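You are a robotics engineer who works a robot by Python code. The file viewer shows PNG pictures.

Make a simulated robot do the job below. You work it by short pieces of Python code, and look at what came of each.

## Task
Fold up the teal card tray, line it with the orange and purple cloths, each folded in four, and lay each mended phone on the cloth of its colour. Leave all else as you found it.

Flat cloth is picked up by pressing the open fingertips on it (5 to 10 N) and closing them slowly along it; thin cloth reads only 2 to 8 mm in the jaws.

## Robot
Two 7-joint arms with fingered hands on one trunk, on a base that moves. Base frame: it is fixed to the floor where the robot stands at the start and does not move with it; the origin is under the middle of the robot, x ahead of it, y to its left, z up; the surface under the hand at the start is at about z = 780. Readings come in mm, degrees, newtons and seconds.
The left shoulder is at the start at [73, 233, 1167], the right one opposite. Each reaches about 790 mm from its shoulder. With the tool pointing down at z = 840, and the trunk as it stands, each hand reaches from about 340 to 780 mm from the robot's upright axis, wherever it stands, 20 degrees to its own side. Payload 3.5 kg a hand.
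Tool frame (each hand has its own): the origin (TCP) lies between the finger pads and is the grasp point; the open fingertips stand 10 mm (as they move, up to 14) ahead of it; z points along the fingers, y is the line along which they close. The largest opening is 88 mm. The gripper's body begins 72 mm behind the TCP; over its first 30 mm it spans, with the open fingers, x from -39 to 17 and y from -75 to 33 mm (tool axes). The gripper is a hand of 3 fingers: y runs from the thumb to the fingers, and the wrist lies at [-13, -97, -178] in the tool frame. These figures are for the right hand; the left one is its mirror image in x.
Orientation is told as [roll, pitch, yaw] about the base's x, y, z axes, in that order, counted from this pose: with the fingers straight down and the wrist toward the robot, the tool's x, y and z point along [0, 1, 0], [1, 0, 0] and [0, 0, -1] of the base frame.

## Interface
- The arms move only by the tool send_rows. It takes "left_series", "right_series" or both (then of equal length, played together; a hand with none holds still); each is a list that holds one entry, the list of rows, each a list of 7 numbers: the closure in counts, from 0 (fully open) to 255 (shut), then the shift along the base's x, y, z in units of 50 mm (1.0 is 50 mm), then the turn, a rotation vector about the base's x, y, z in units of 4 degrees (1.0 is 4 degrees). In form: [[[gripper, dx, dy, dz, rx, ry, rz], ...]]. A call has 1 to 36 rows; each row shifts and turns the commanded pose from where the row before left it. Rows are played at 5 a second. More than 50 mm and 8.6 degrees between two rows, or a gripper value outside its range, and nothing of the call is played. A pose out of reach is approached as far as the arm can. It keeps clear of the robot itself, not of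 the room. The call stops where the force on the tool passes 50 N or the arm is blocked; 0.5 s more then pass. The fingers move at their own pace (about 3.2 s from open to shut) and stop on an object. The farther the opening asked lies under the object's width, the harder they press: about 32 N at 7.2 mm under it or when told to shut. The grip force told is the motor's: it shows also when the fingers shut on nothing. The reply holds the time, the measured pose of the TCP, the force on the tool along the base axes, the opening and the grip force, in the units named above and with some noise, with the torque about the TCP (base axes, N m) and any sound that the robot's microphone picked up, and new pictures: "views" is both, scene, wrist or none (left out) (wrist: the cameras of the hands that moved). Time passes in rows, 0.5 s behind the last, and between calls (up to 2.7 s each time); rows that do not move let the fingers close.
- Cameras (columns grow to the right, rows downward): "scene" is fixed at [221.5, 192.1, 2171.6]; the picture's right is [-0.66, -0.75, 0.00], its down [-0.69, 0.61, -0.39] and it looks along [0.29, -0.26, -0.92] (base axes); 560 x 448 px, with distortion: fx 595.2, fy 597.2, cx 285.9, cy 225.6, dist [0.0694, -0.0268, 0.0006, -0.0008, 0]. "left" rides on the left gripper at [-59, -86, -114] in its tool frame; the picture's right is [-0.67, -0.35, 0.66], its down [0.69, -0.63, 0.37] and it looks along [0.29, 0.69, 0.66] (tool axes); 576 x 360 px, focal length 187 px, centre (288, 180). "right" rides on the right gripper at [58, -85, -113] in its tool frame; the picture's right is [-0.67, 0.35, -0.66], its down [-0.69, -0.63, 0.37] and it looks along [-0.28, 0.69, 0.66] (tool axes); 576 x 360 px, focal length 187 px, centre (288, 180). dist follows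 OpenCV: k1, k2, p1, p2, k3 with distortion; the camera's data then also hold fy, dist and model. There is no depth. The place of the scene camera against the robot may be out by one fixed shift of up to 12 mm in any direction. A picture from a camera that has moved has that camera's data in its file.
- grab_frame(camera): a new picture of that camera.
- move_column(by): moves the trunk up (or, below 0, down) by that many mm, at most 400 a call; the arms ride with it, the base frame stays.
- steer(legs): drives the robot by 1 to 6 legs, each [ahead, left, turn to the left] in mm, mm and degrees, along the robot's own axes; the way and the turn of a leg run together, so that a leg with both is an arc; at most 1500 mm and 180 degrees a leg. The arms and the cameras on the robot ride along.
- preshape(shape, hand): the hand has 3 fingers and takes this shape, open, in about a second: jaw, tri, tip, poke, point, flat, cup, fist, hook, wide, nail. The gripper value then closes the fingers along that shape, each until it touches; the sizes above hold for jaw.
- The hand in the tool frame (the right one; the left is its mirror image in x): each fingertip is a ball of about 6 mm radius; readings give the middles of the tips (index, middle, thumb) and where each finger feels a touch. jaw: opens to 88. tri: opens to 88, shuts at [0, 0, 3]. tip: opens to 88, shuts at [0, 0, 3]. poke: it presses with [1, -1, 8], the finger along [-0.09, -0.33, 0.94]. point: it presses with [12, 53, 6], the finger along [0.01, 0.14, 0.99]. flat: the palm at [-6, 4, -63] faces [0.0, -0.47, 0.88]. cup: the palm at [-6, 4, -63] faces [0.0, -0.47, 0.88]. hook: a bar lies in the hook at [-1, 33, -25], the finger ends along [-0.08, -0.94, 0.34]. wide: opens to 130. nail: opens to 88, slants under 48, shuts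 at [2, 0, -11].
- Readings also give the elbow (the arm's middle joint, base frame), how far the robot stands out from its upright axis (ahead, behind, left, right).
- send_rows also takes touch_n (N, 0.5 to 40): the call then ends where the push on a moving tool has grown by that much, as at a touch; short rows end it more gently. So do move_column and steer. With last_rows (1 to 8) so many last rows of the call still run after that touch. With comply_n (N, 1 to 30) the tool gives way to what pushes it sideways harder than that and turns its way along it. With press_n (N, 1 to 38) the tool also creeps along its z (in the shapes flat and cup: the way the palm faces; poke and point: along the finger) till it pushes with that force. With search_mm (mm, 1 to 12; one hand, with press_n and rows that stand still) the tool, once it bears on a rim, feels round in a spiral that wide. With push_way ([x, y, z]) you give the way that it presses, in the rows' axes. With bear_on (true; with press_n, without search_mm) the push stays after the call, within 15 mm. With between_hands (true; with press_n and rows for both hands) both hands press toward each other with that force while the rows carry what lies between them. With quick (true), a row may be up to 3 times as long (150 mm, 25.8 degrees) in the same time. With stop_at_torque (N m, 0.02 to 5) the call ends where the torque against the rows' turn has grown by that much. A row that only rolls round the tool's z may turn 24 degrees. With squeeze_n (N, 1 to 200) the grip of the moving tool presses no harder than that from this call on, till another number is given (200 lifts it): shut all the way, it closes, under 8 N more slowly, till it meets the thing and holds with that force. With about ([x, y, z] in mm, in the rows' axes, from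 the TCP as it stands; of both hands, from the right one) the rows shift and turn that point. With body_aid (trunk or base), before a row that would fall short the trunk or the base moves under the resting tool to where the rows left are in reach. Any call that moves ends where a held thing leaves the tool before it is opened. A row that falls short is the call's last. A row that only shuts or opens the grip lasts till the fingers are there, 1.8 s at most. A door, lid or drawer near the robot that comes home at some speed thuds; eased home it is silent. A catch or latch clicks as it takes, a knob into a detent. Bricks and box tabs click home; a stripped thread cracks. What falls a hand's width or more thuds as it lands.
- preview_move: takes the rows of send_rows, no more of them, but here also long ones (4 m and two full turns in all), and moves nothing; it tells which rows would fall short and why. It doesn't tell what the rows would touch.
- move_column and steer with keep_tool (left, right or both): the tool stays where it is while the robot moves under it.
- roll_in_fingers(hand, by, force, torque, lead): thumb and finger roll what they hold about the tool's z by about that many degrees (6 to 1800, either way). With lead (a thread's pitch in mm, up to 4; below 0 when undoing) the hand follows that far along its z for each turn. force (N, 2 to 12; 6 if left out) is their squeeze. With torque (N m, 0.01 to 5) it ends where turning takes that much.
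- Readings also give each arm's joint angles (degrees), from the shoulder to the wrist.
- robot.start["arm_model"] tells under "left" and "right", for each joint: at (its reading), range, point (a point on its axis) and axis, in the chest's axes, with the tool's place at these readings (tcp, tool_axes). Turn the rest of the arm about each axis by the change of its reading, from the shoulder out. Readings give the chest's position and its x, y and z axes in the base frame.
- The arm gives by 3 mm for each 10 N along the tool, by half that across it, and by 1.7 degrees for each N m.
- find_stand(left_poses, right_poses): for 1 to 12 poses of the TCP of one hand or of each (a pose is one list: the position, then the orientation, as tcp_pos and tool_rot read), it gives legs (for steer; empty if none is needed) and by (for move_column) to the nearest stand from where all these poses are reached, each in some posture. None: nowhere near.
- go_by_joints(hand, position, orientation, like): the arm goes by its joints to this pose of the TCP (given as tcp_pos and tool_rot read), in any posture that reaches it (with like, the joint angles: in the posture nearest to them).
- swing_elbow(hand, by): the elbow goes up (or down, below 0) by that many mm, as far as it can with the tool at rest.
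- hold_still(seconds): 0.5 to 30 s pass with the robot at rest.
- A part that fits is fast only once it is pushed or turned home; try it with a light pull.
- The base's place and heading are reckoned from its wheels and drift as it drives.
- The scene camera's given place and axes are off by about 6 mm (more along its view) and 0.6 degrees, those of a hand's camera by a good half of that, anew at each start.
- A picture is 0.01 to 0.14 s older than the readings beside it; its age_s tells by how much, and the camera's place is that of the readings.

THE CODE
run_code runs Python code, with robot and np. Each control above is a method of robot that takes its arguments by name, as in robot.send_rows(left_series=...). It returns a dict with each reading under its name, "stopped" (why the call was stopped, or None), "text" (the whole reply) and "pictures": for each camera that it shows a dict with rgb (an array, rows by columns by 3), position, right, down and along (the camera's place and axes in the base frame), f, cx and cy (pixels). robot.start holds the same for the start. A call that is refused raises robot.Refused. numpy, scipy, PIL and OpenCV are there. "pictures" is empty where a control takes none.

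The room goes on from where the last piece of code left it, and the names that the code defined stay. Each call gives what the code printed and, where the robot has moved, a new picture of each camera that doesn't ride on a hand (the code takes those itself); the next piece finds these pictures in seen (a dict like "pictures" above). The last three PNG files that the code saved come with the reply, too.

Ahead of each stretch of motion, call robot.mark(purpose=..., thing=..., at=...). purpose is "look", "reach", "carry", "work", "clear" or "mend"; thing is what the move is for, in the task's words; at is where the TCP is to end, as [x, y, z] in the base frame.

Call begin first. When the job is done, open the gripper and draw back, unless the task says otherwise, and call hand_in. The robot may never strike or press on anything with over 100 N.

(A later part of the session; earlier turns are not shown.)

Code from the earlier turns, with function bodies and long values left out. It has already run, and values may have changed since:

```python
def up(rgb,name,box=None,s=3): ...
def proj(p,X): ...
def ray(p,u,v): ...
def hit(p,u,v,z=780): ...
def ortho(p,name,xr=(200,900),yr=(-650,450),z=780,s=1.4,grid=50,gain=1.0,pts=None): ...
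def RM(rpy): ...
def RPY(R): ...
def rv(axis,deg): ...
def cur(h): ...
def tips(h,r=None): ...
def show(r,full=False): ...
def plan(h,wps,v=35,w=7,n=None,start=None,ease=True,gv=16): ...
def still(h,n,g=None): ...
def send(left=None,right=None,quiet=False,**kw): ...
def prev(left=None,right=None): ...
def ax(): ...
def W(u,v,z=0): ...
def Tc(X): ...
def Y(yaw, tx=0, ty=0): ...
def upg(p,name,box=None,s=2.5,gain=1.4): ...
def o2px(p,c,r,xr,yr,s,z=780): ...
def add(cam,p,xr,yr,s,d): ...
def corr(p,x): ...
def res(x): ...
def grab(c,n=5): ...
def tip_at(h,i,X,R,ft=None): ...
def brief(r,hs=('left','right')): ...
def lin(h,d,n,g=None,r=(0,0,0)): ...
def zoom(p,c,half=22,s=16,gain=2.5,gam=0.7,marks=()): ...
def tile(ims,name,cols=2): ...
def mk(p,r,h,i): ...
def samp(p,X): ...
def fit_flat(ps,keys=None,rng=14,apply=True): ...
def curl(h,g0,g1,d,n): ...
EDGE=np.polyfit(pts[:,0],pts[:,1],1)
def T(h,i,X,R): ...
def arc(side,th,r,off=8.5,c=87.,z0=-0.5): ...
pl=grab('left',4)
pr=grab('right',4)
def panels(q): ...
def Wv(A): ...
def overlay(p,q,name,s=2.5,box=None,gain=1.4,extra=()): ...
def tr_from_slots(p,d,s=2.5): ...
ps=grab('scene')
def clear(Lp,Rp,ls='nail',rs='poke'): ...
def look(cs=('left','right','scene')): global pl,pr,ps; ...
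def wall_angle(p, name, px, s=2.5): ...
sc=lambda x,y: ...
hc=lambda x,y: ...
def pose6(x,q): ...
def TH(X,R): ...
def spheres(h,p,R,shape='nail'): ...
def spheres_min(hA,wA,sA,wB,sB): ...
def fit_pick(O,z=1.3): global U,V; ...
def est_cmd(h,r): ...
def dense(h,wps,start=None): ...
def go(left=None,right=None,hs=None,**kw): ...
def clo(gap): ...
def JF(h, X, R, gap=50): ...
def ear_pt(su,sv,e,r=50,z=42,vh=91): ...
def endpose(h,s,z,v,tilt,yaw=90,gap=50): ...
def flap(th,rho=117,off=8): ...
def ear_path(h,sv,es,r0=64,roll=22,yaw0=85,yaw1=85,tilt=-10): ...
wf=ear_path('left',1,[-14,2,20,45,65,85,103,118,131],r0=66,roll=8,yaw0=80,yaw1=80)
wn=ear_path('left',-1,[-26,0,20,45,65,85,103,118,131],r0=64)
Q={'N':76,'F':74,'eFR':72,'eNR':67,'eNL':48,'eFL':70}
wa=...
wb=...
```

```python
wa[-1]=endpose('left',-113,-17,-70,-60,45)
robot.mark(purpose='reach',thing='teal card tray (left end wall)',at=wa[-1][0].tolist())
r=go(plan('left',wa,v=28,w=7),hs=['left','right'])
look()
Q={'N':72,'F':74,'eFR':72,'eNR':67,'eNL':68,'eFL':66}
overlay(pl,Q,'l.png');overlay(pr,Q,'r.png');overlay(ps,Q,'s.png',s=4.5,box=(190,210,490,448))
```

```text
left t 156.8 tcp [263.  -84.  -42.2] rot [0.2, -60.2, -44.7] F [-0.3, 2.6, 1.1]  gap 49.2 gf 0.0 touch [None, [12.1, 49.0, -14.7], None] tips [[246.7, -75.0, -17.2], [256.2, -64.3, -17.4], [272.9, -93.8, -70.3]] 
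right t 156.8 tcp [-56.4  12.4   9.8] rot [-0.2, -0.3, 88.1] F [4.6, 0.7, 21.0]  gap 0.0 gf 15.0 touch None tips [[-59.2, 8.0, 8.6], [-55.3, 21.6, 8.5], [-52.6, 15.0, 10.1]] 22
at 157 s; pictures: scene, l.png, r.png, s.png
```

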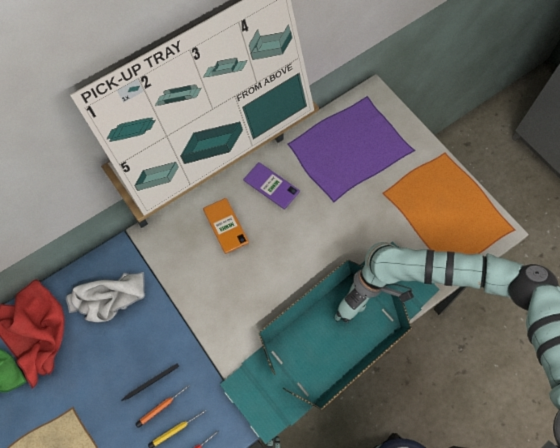

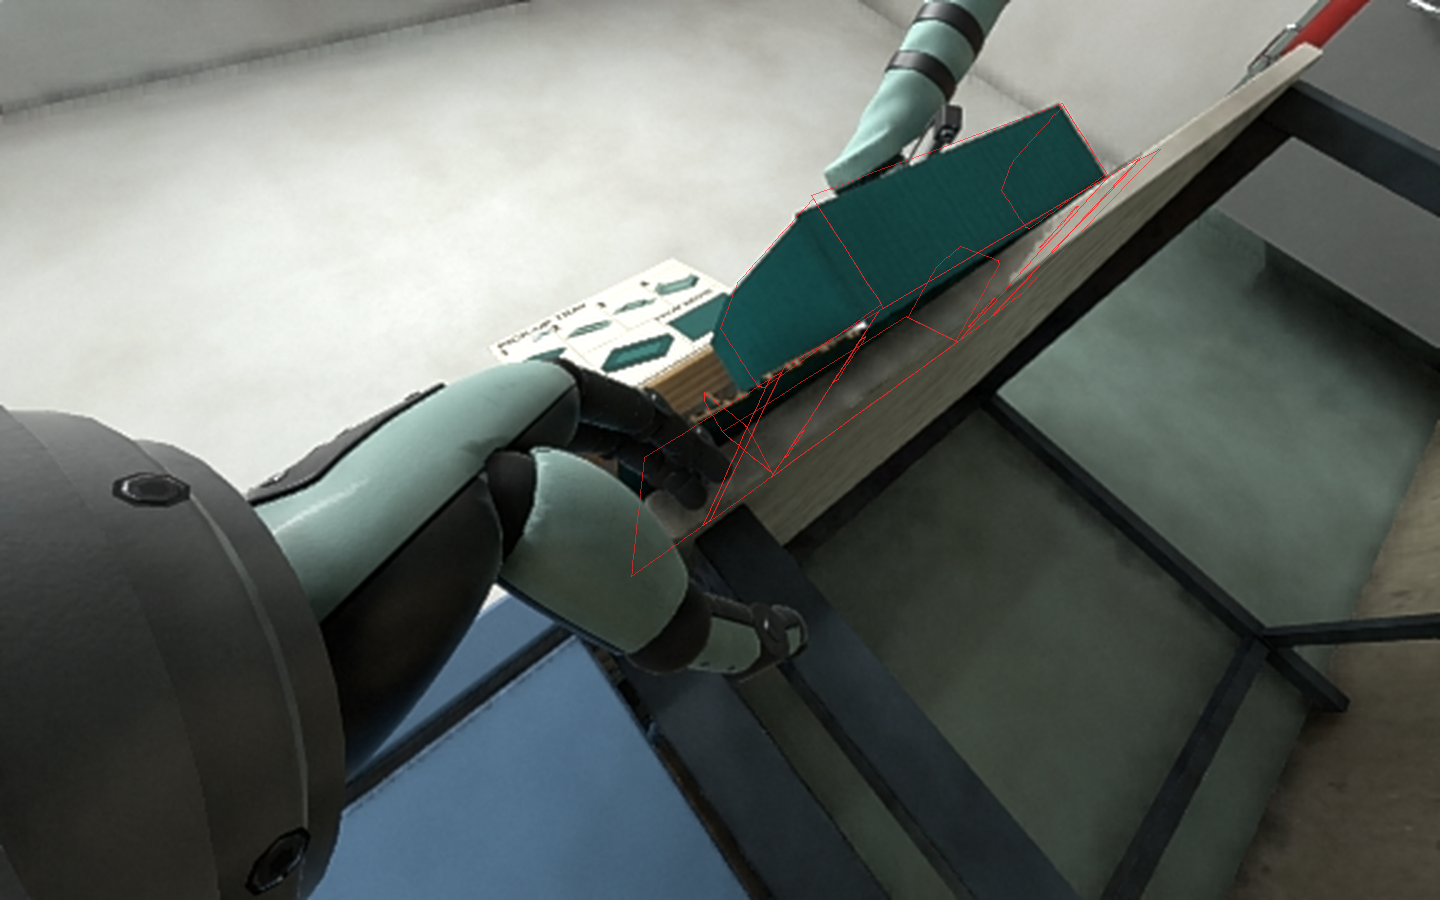

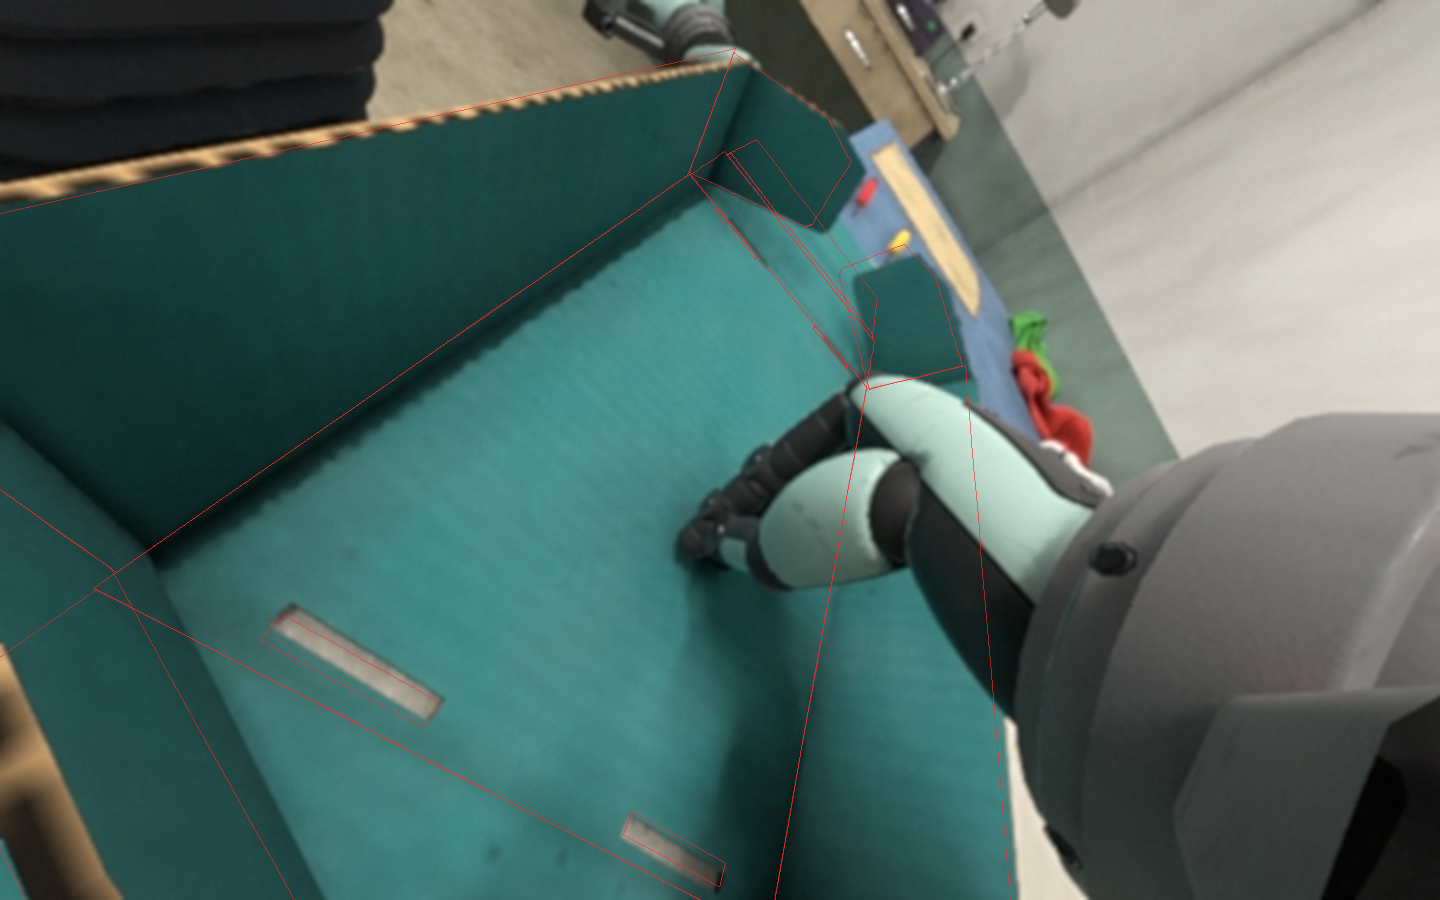

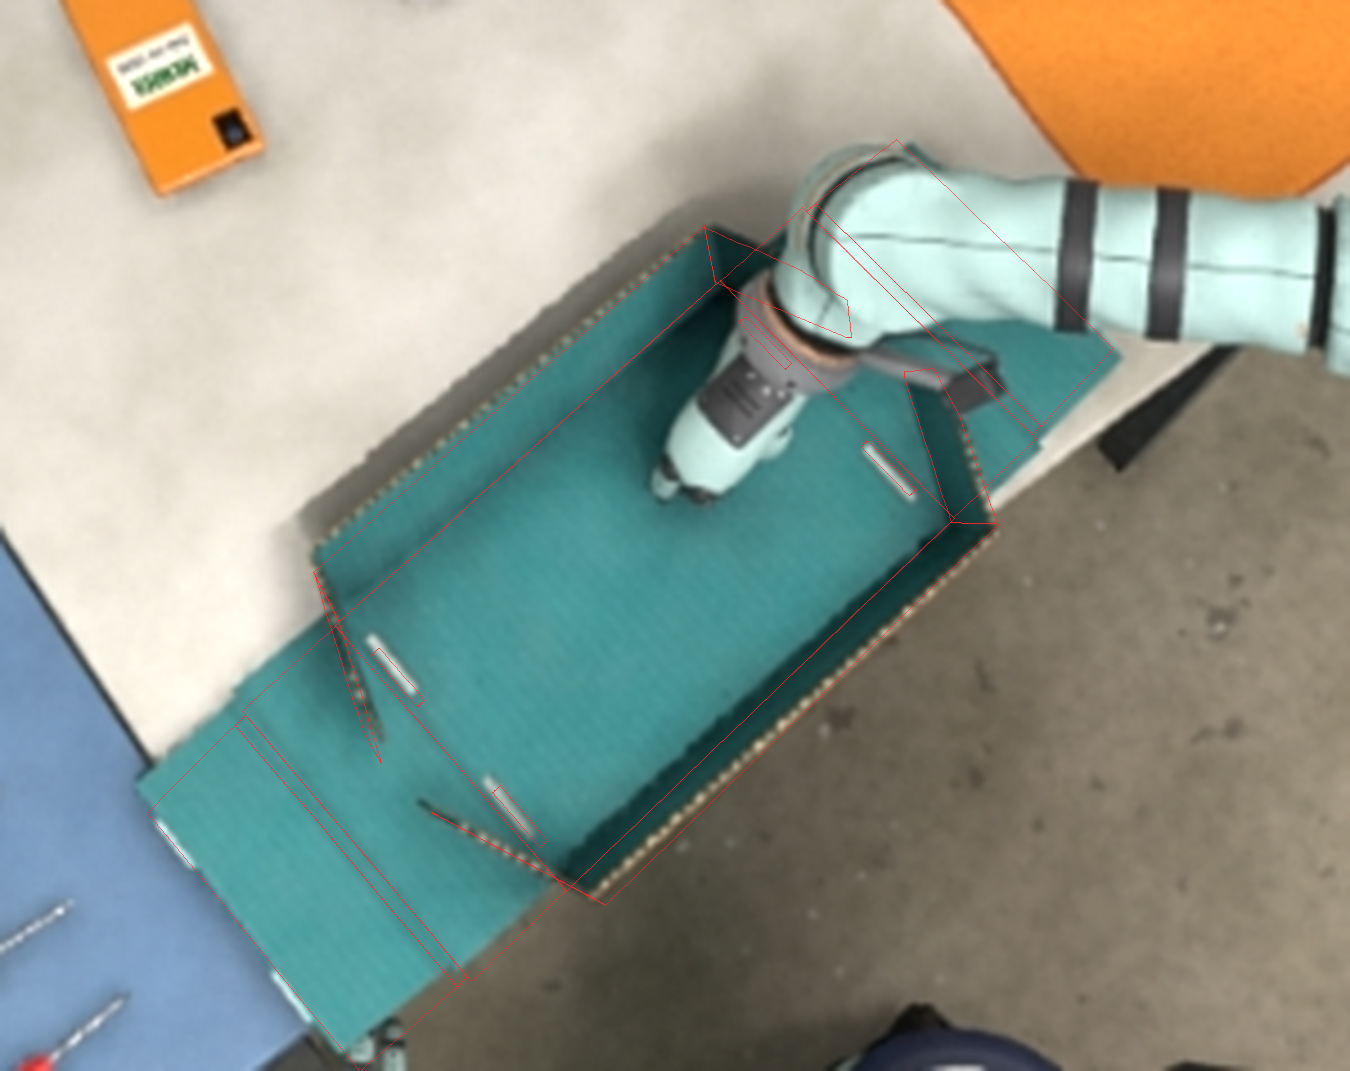

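```python
fit_pick([(ps,(131.8,45.7),sc(392,665),.7),(ps,(131.8,-45.7),sc(509,807),.7),(ps,(-131.8,-45.7),sc(888,471),.5),(pr,(-131.8,-45.7),hc(357,662),1),(pr,(-131.8,45.7),hc(674,855),1)])
print(Tc(tips('left')),[Tc([np.polyval(EDGE,y)+1.6,y,779]) for y in(140,300)])
w=[endpose('left',-114,-6,-73,-62,45,88),endpose('left',-112,10,-66,-62,46,88),endpose('left',*flap(20,113),-58,-60,52,88)]
robot.mark(purpose='work',thing='teal card tray (left end wall)',at=w[-1][0].tolist())
r=go(plan('left',w,v=9,gv=16),hs=['left','right'])
look(['left','scene'])
Q={'N':71,'F':73,'eFR':72,'eNR':67,'eNL':68,'eFL':66,'L1':22}
overlay(pl,Q,'l.png');overlay(ps,Q,'s.png',s=4.5,box=(190,210,490,448))
```

```text
{'C': array([368.2, -98.3, 781. ]), 'a': np.float64(-1.2911403790402802)} [-0.1 -0.2  0.1 -0.2  0.1 -0.  -0.4  0.2  0.4  0.1]
[[ 244.3  -85.4  -17.2]
 [ 254.   -75.   -17.4]
 [ 269.8 -105.   -70.3]] [array([237. , -62.9,  -2. ]), array([397.3, -50.8,  -2. ])]
left t 160.2 tcp [269.  -76.3 -10.9] rot [-0.3, -60.1, -52.8] F [2.0, 3.1, -0.6]  gap 82.6 gf 0.1 touch [None, [7.1, 61.6, -14.1], None] tips [[245.5, -63.7, 31.9], [254.0, -52.6, 29.7], [288.1, -91.1, -54.6]] 
right t 160.2 tcp [-56.   11.3   9.8] rot [-0.2, -0.3, 88.1] F [4.0, 0.3, 21.5]  gap 0.0 gf 14.8 touch None tips [[-59.0, 7.0, 8.6], [-54.7, 20.4, 8.5], [-52.1, 13.7, 10.1]] 22
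at 160 s; pictures: scene, l.png, s.png
```

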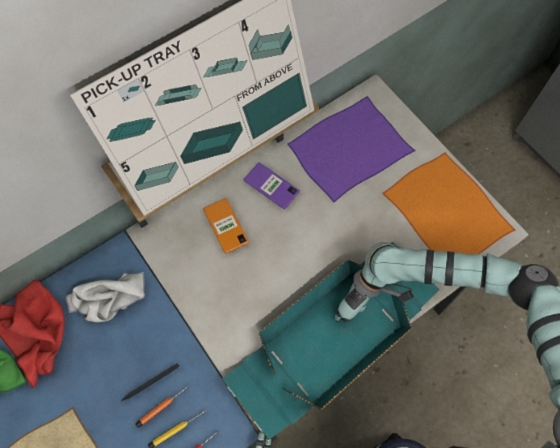

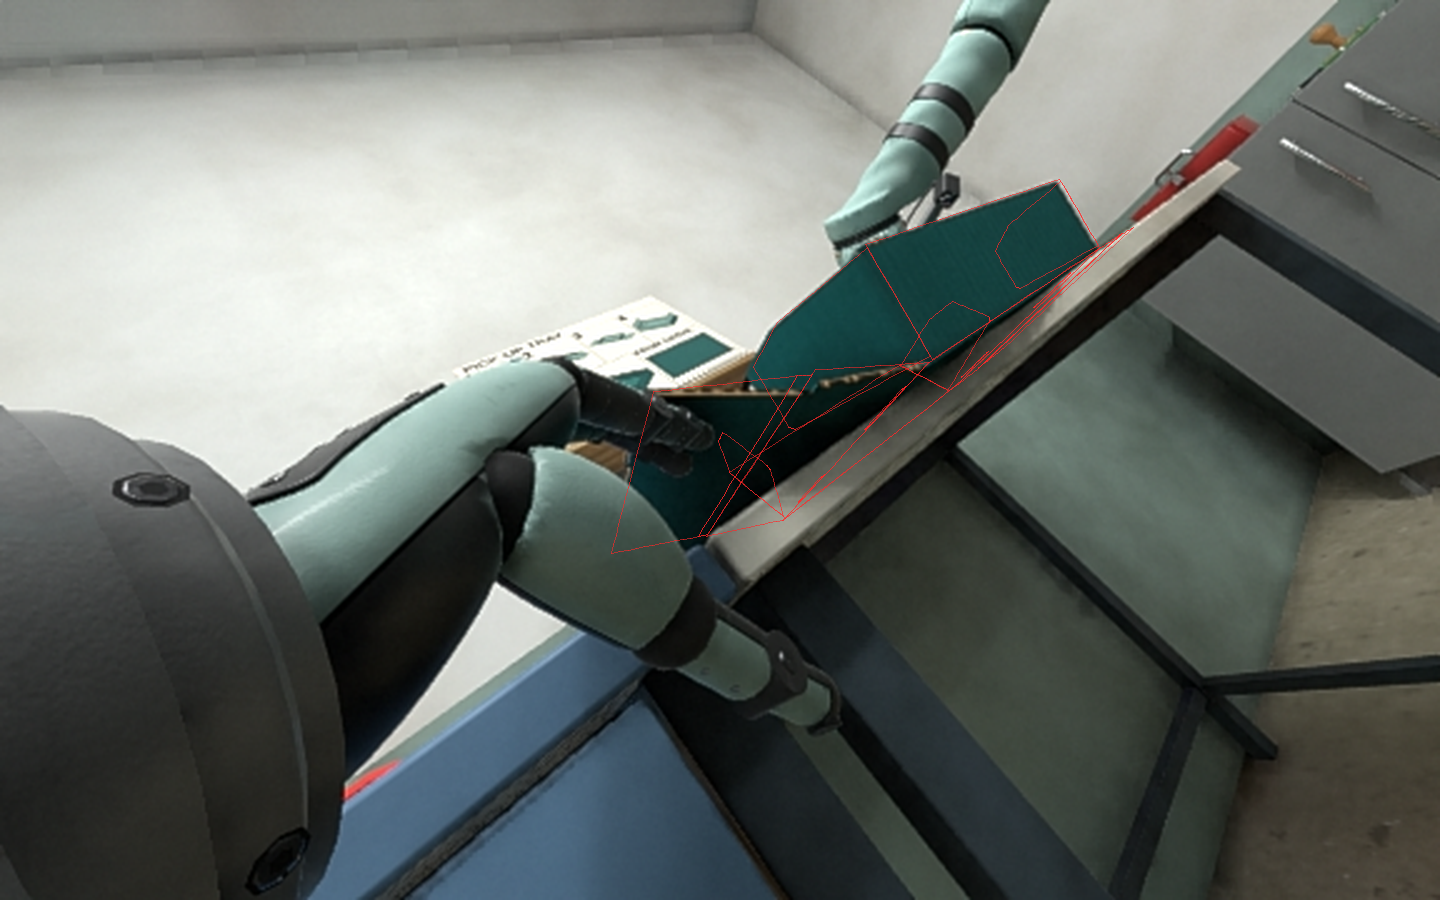

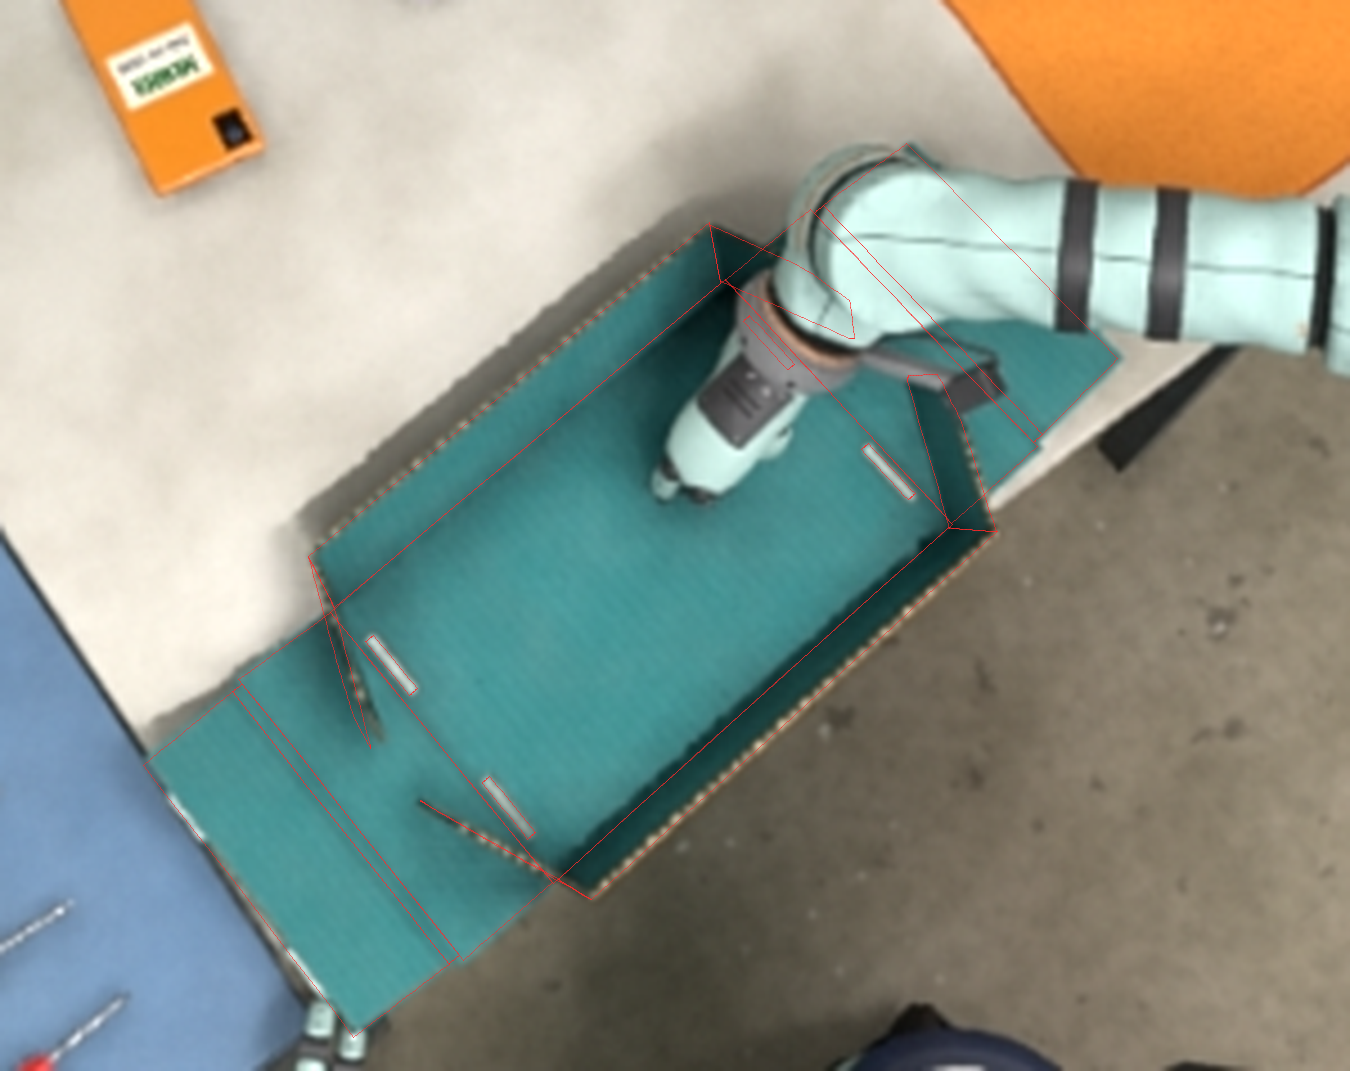

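```python
w=[endpose('left',-88,57,-57,-58,58,78),endpose('left',-56,81,-48,-54,70,60),endpose('left',-20,92,-30,-52,85,54)]
robot.mark(purpose='work',thing='teal card tray (left end wall)',at=w[-1][0].tolist())
r=go(plan('left',w,v=12,w=5),hs=['left','right'])
look()
Q={'N':71,'F':73,'eFR':72,'eNR':67,'eNL':75,'eFL':75,'L1':60,'L2':28,'L3':28}
overlay(pl,Q,'l.png');overlay(pr,Q,'r.png',s=5,box=(230,0,450,180),gain=1.8);overlay(ps,Q,'s.png',s=4.5,box=(190,210,490,448))
```

```text
left t 163.3 tcp [182.2 -33.8  68.6] rot [0.1, -52.0, -86.1] F [0.7, 4.6, 0.4]  gap 55.0 gf 0.0 touch [[-7.3, 37.0, 10.2], None, None] tips [[157.6, -36.8, 92.9], [160.6, -22.7, 92.3], [200.9, -36.1, 40.1]] 
right t 163.3 tcp [-56.   11.3   9.8] rot [-0.2, -0.3, 88.1] F [4.1, 0.3, 21.1]  gap 0.0 gf 15.0 touch None tips [[-59.0, 7.0, 8.6], [-54.7, 20.4, 8.5], [-52.1, 13.7, 10.1]] 22
at 163 s; pictures: scene, l.png, r.png, s.png
```

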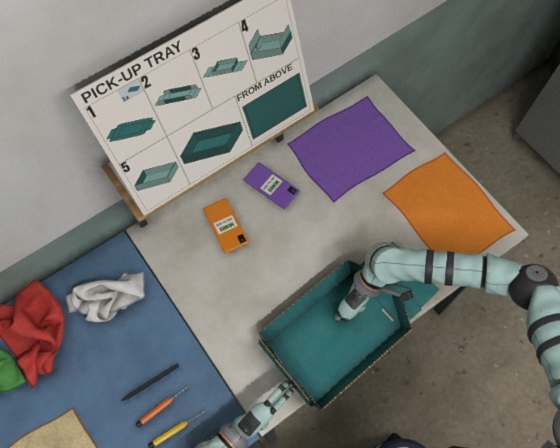

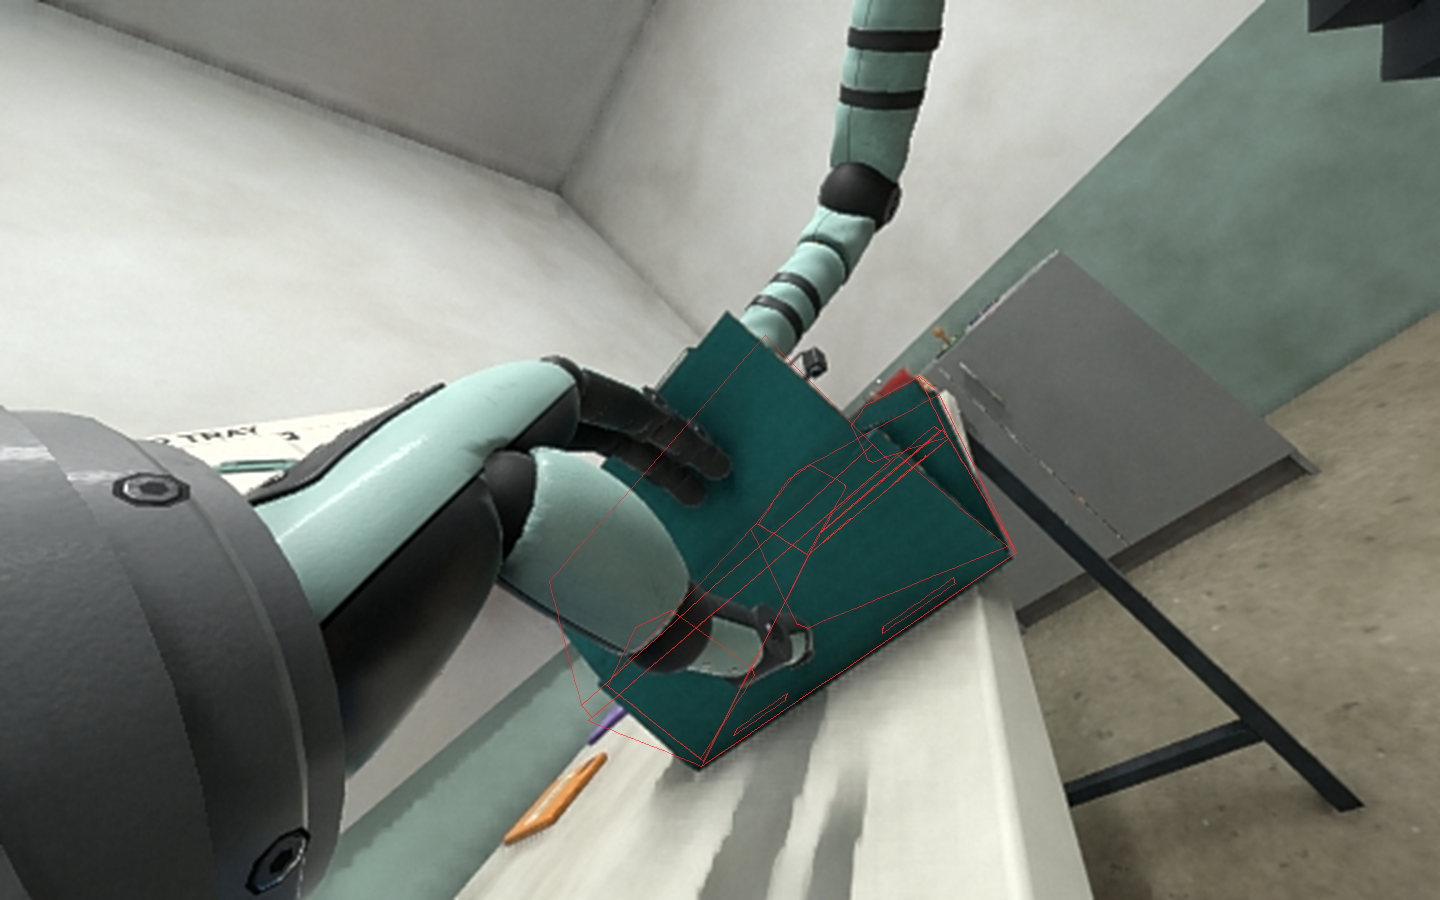

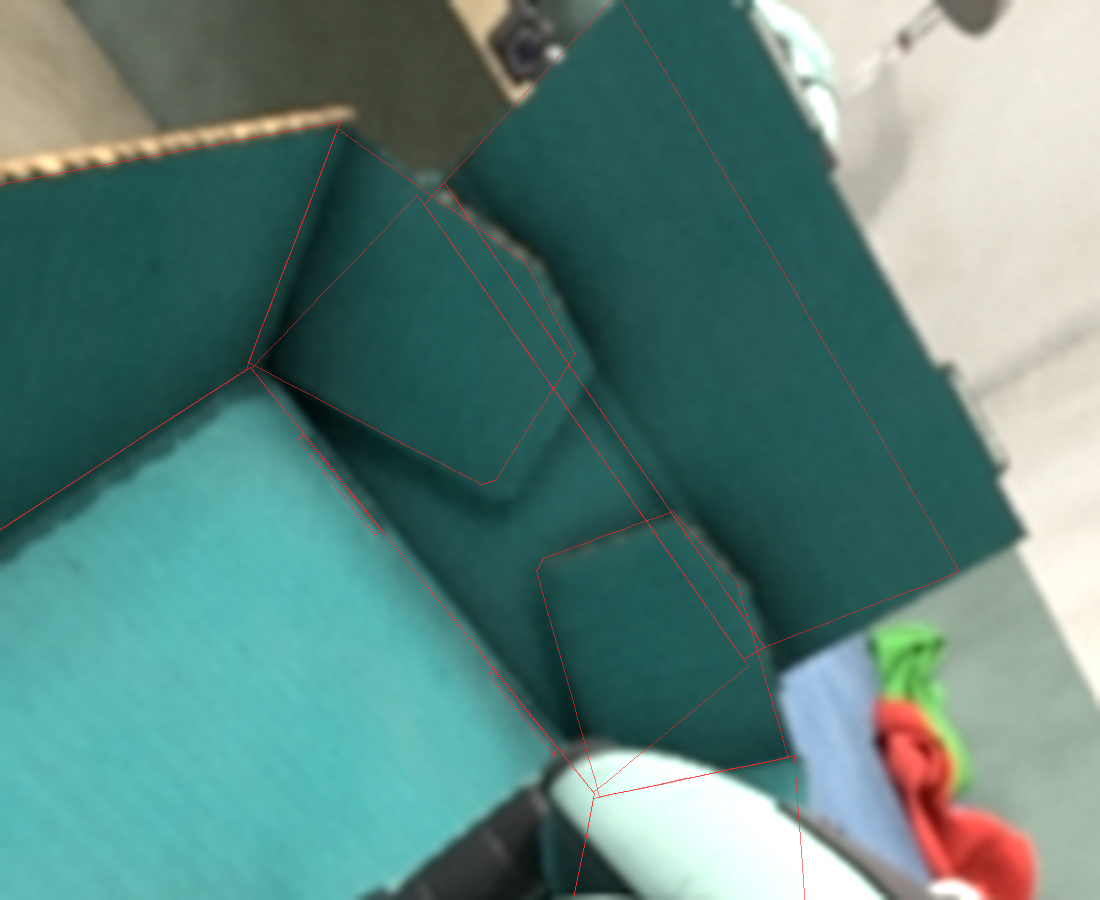

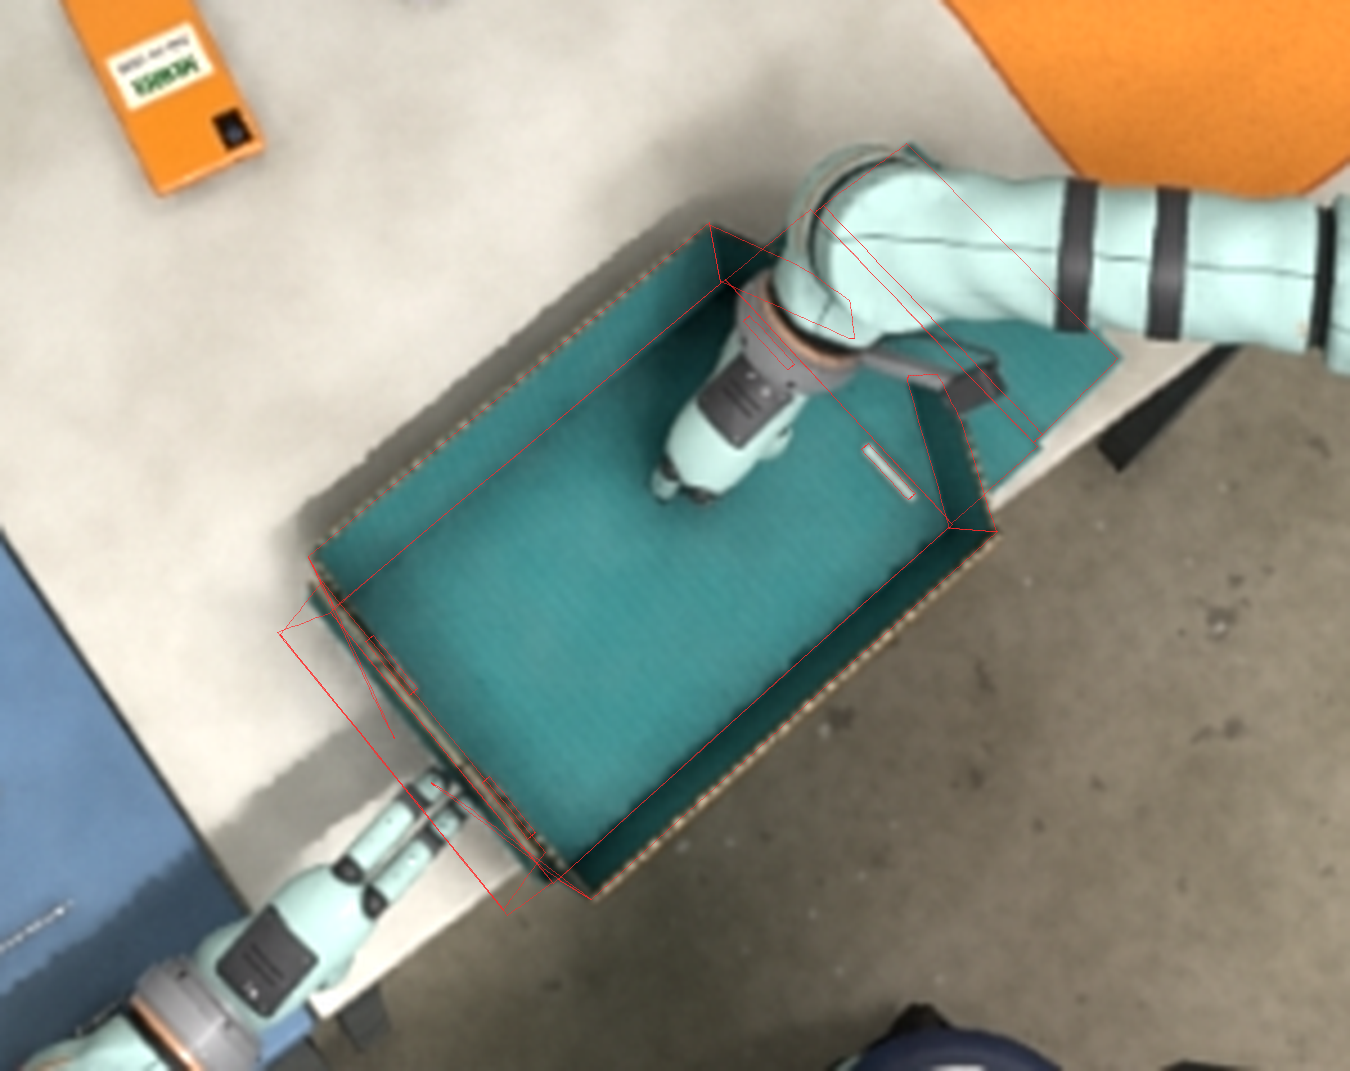

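```python
w=[endpose('left',6,104,-18,-52,90,54),endpose('left',32,101,-10,-52,90,54)]
robot.mark(purpose='work',thing='teal card tray (left inner wall)',at=w[-1][0].tolist())
r=go(plan('left',w,v=10,w=5),hs=['left','right'])
look()
Q={'N':72,'F':73,'eFR':72,'eNR':67,'eNL':90,'eFL':90,'L1':92,'L2':20,'L3':20}
overlay(pl,Q,'l.png');overlay(pr,Q,'r.png',s=5,box=(230,0,450,180),gain=1.8);overlay(ps,Q,'s.png',s=7,box=(220,290,380,440))
```

```text
left t 165.4 tcp [130.7 -11.3  78.5] rot [0.3, -52.2, -91.5] F [1.9, 8.4, 3.4]  gap 54.4 gf 0.1 touch [None, [6.5, 31.2, 10.8], None] tips [[107.9, -15.5, 103.0], [109.3, -2.1, 102.8], [149.4, -11.8, 50.0]] 
right t 165.4 tcp [-56.   11.3   9.8] rot [-0.2, -0.2, 88.1] F [4.2, 0.3, 21.1]  gap 0.0 gf 15.3 touch None tips [[-59.0, 7.0, 8.6], [-54.7, 20.4, 8.5], [-52.1, 13.7, 10.1]] 22
at 165 s; pictures: scene, l.png, r.png, s.png
```

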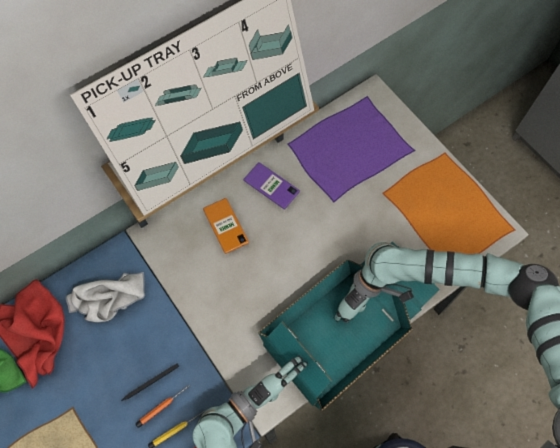

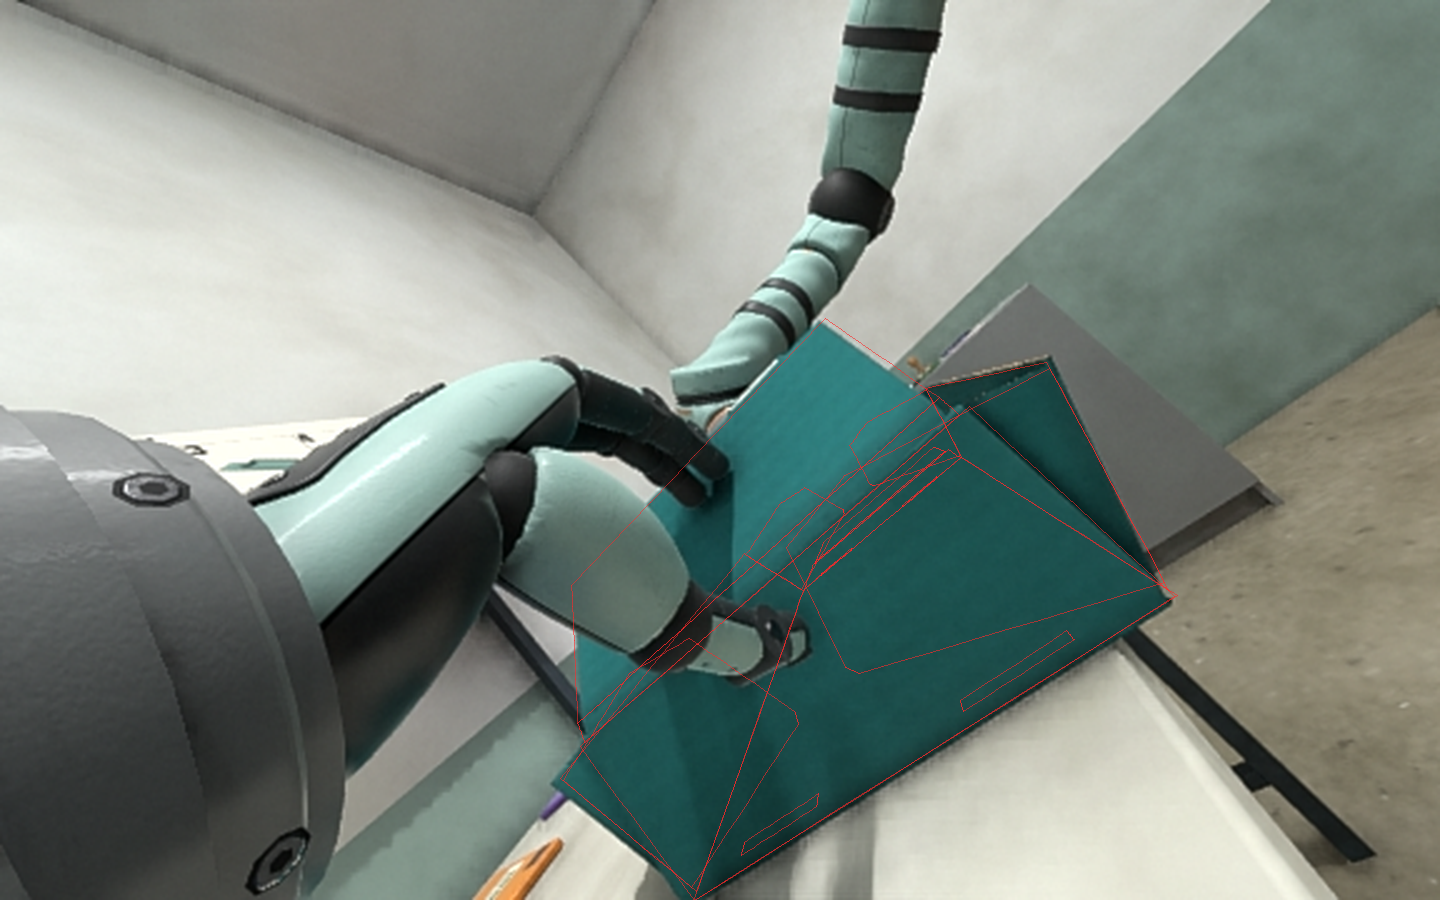

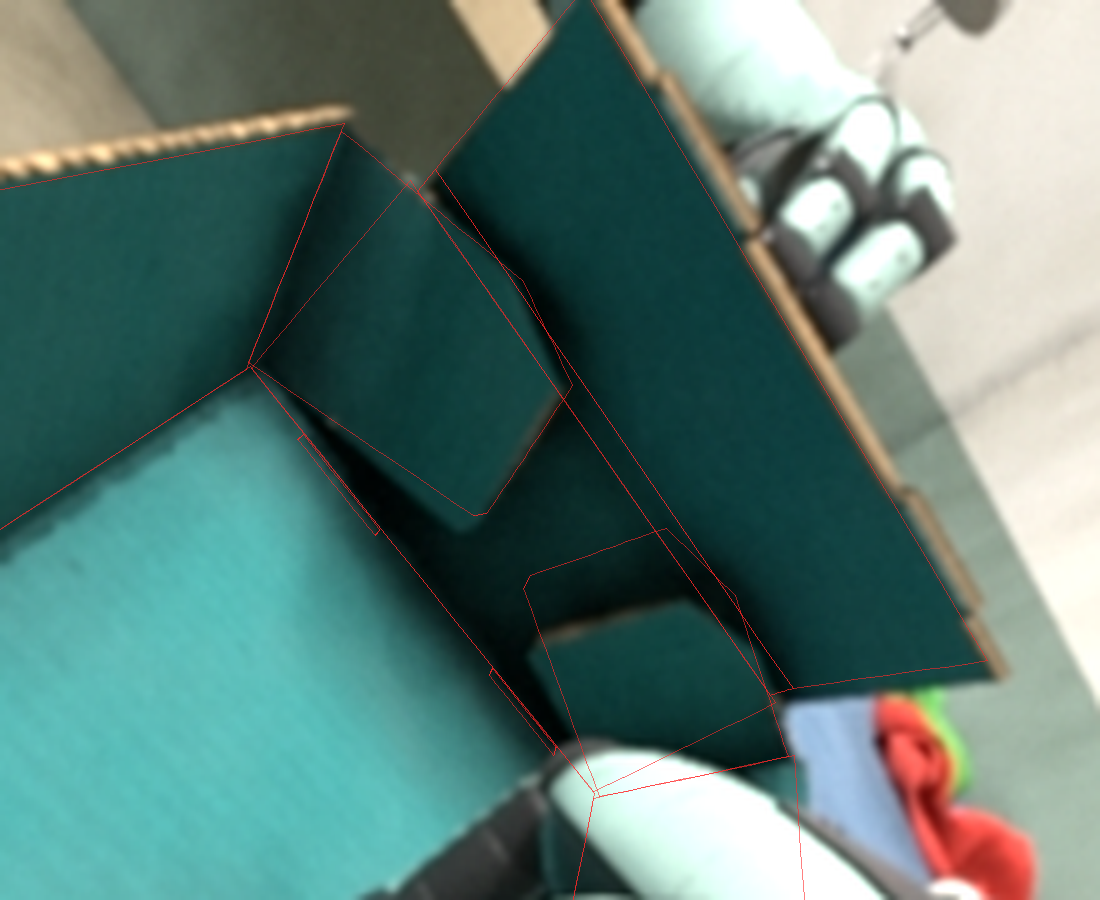

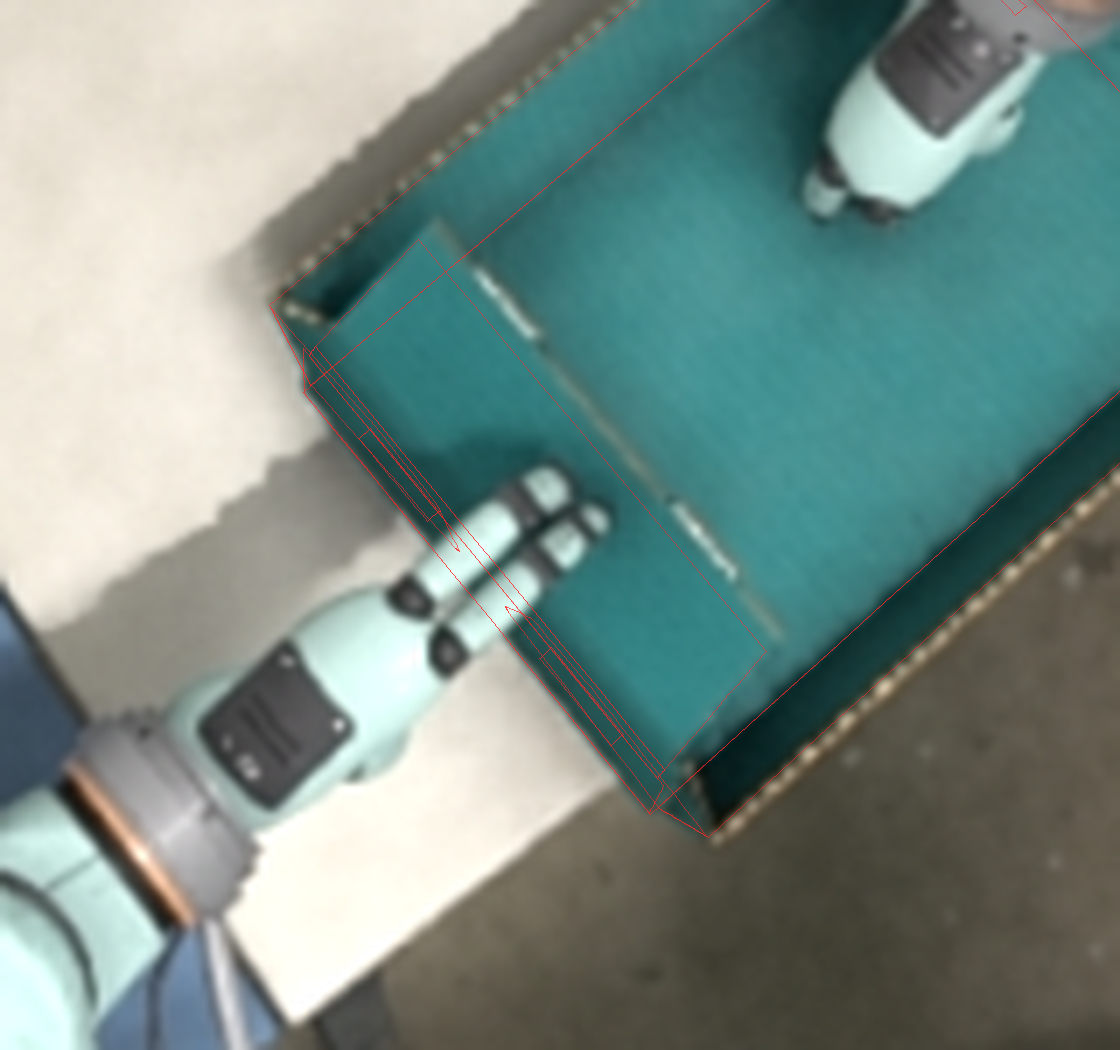

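```python
w=[endpose('left',25,99,-10,-52,90,54),endpose('left',32,91,-10,-48,90,54),endpose('left',38,82,-10,-41,90,54)]
robot.mark(purpose='work',thing='teal card tray (left inner wall)',at=w[-1][0].tolist())
r=go(plan('left',w,v=6,w=3),hs=['left','right'])
look()
Q={'N':76,'F':77,'eFR':72,'eNR':67,'eNL':95,'eFL':95,'L1':88,'L2':38,'L3':38}
overlay(pl,Q,'l.png');overlay(pr,Q,'r.png',s=5,box=(230,0,450,180),gain=2.5);overlay(ps,Q,'s.png',s=7,box=(220,290,380,440))
```

```text
left t 167.3 tcp [128.1 -11.1  65.9] rot [0.2, -41.5, -91.3] F [2.7, 4.0, 8.9]  gap 55.6 gf 0.1 touch [None, [7.9, 36.4, 9.7], None] tips [[101.5, -16.6, 85.0], [98.4, -1.3, 87.3], [151.0, -11.4, 42.2]] 
right t 167.3 tcp [-56.   11.2   9.8] rot [-0.2, -0.3, 88.1] F [4.6, 0.9, 21.4]  gap 0.0 gf 15.1 touch None tips [[-59.0, 6.9, 8.6], [-54.7, 20.3, 8.5], [-52.2, 13.6, 10.1]] 22
at 167 s; pictures: scene, l.png, r.png, s.png
```

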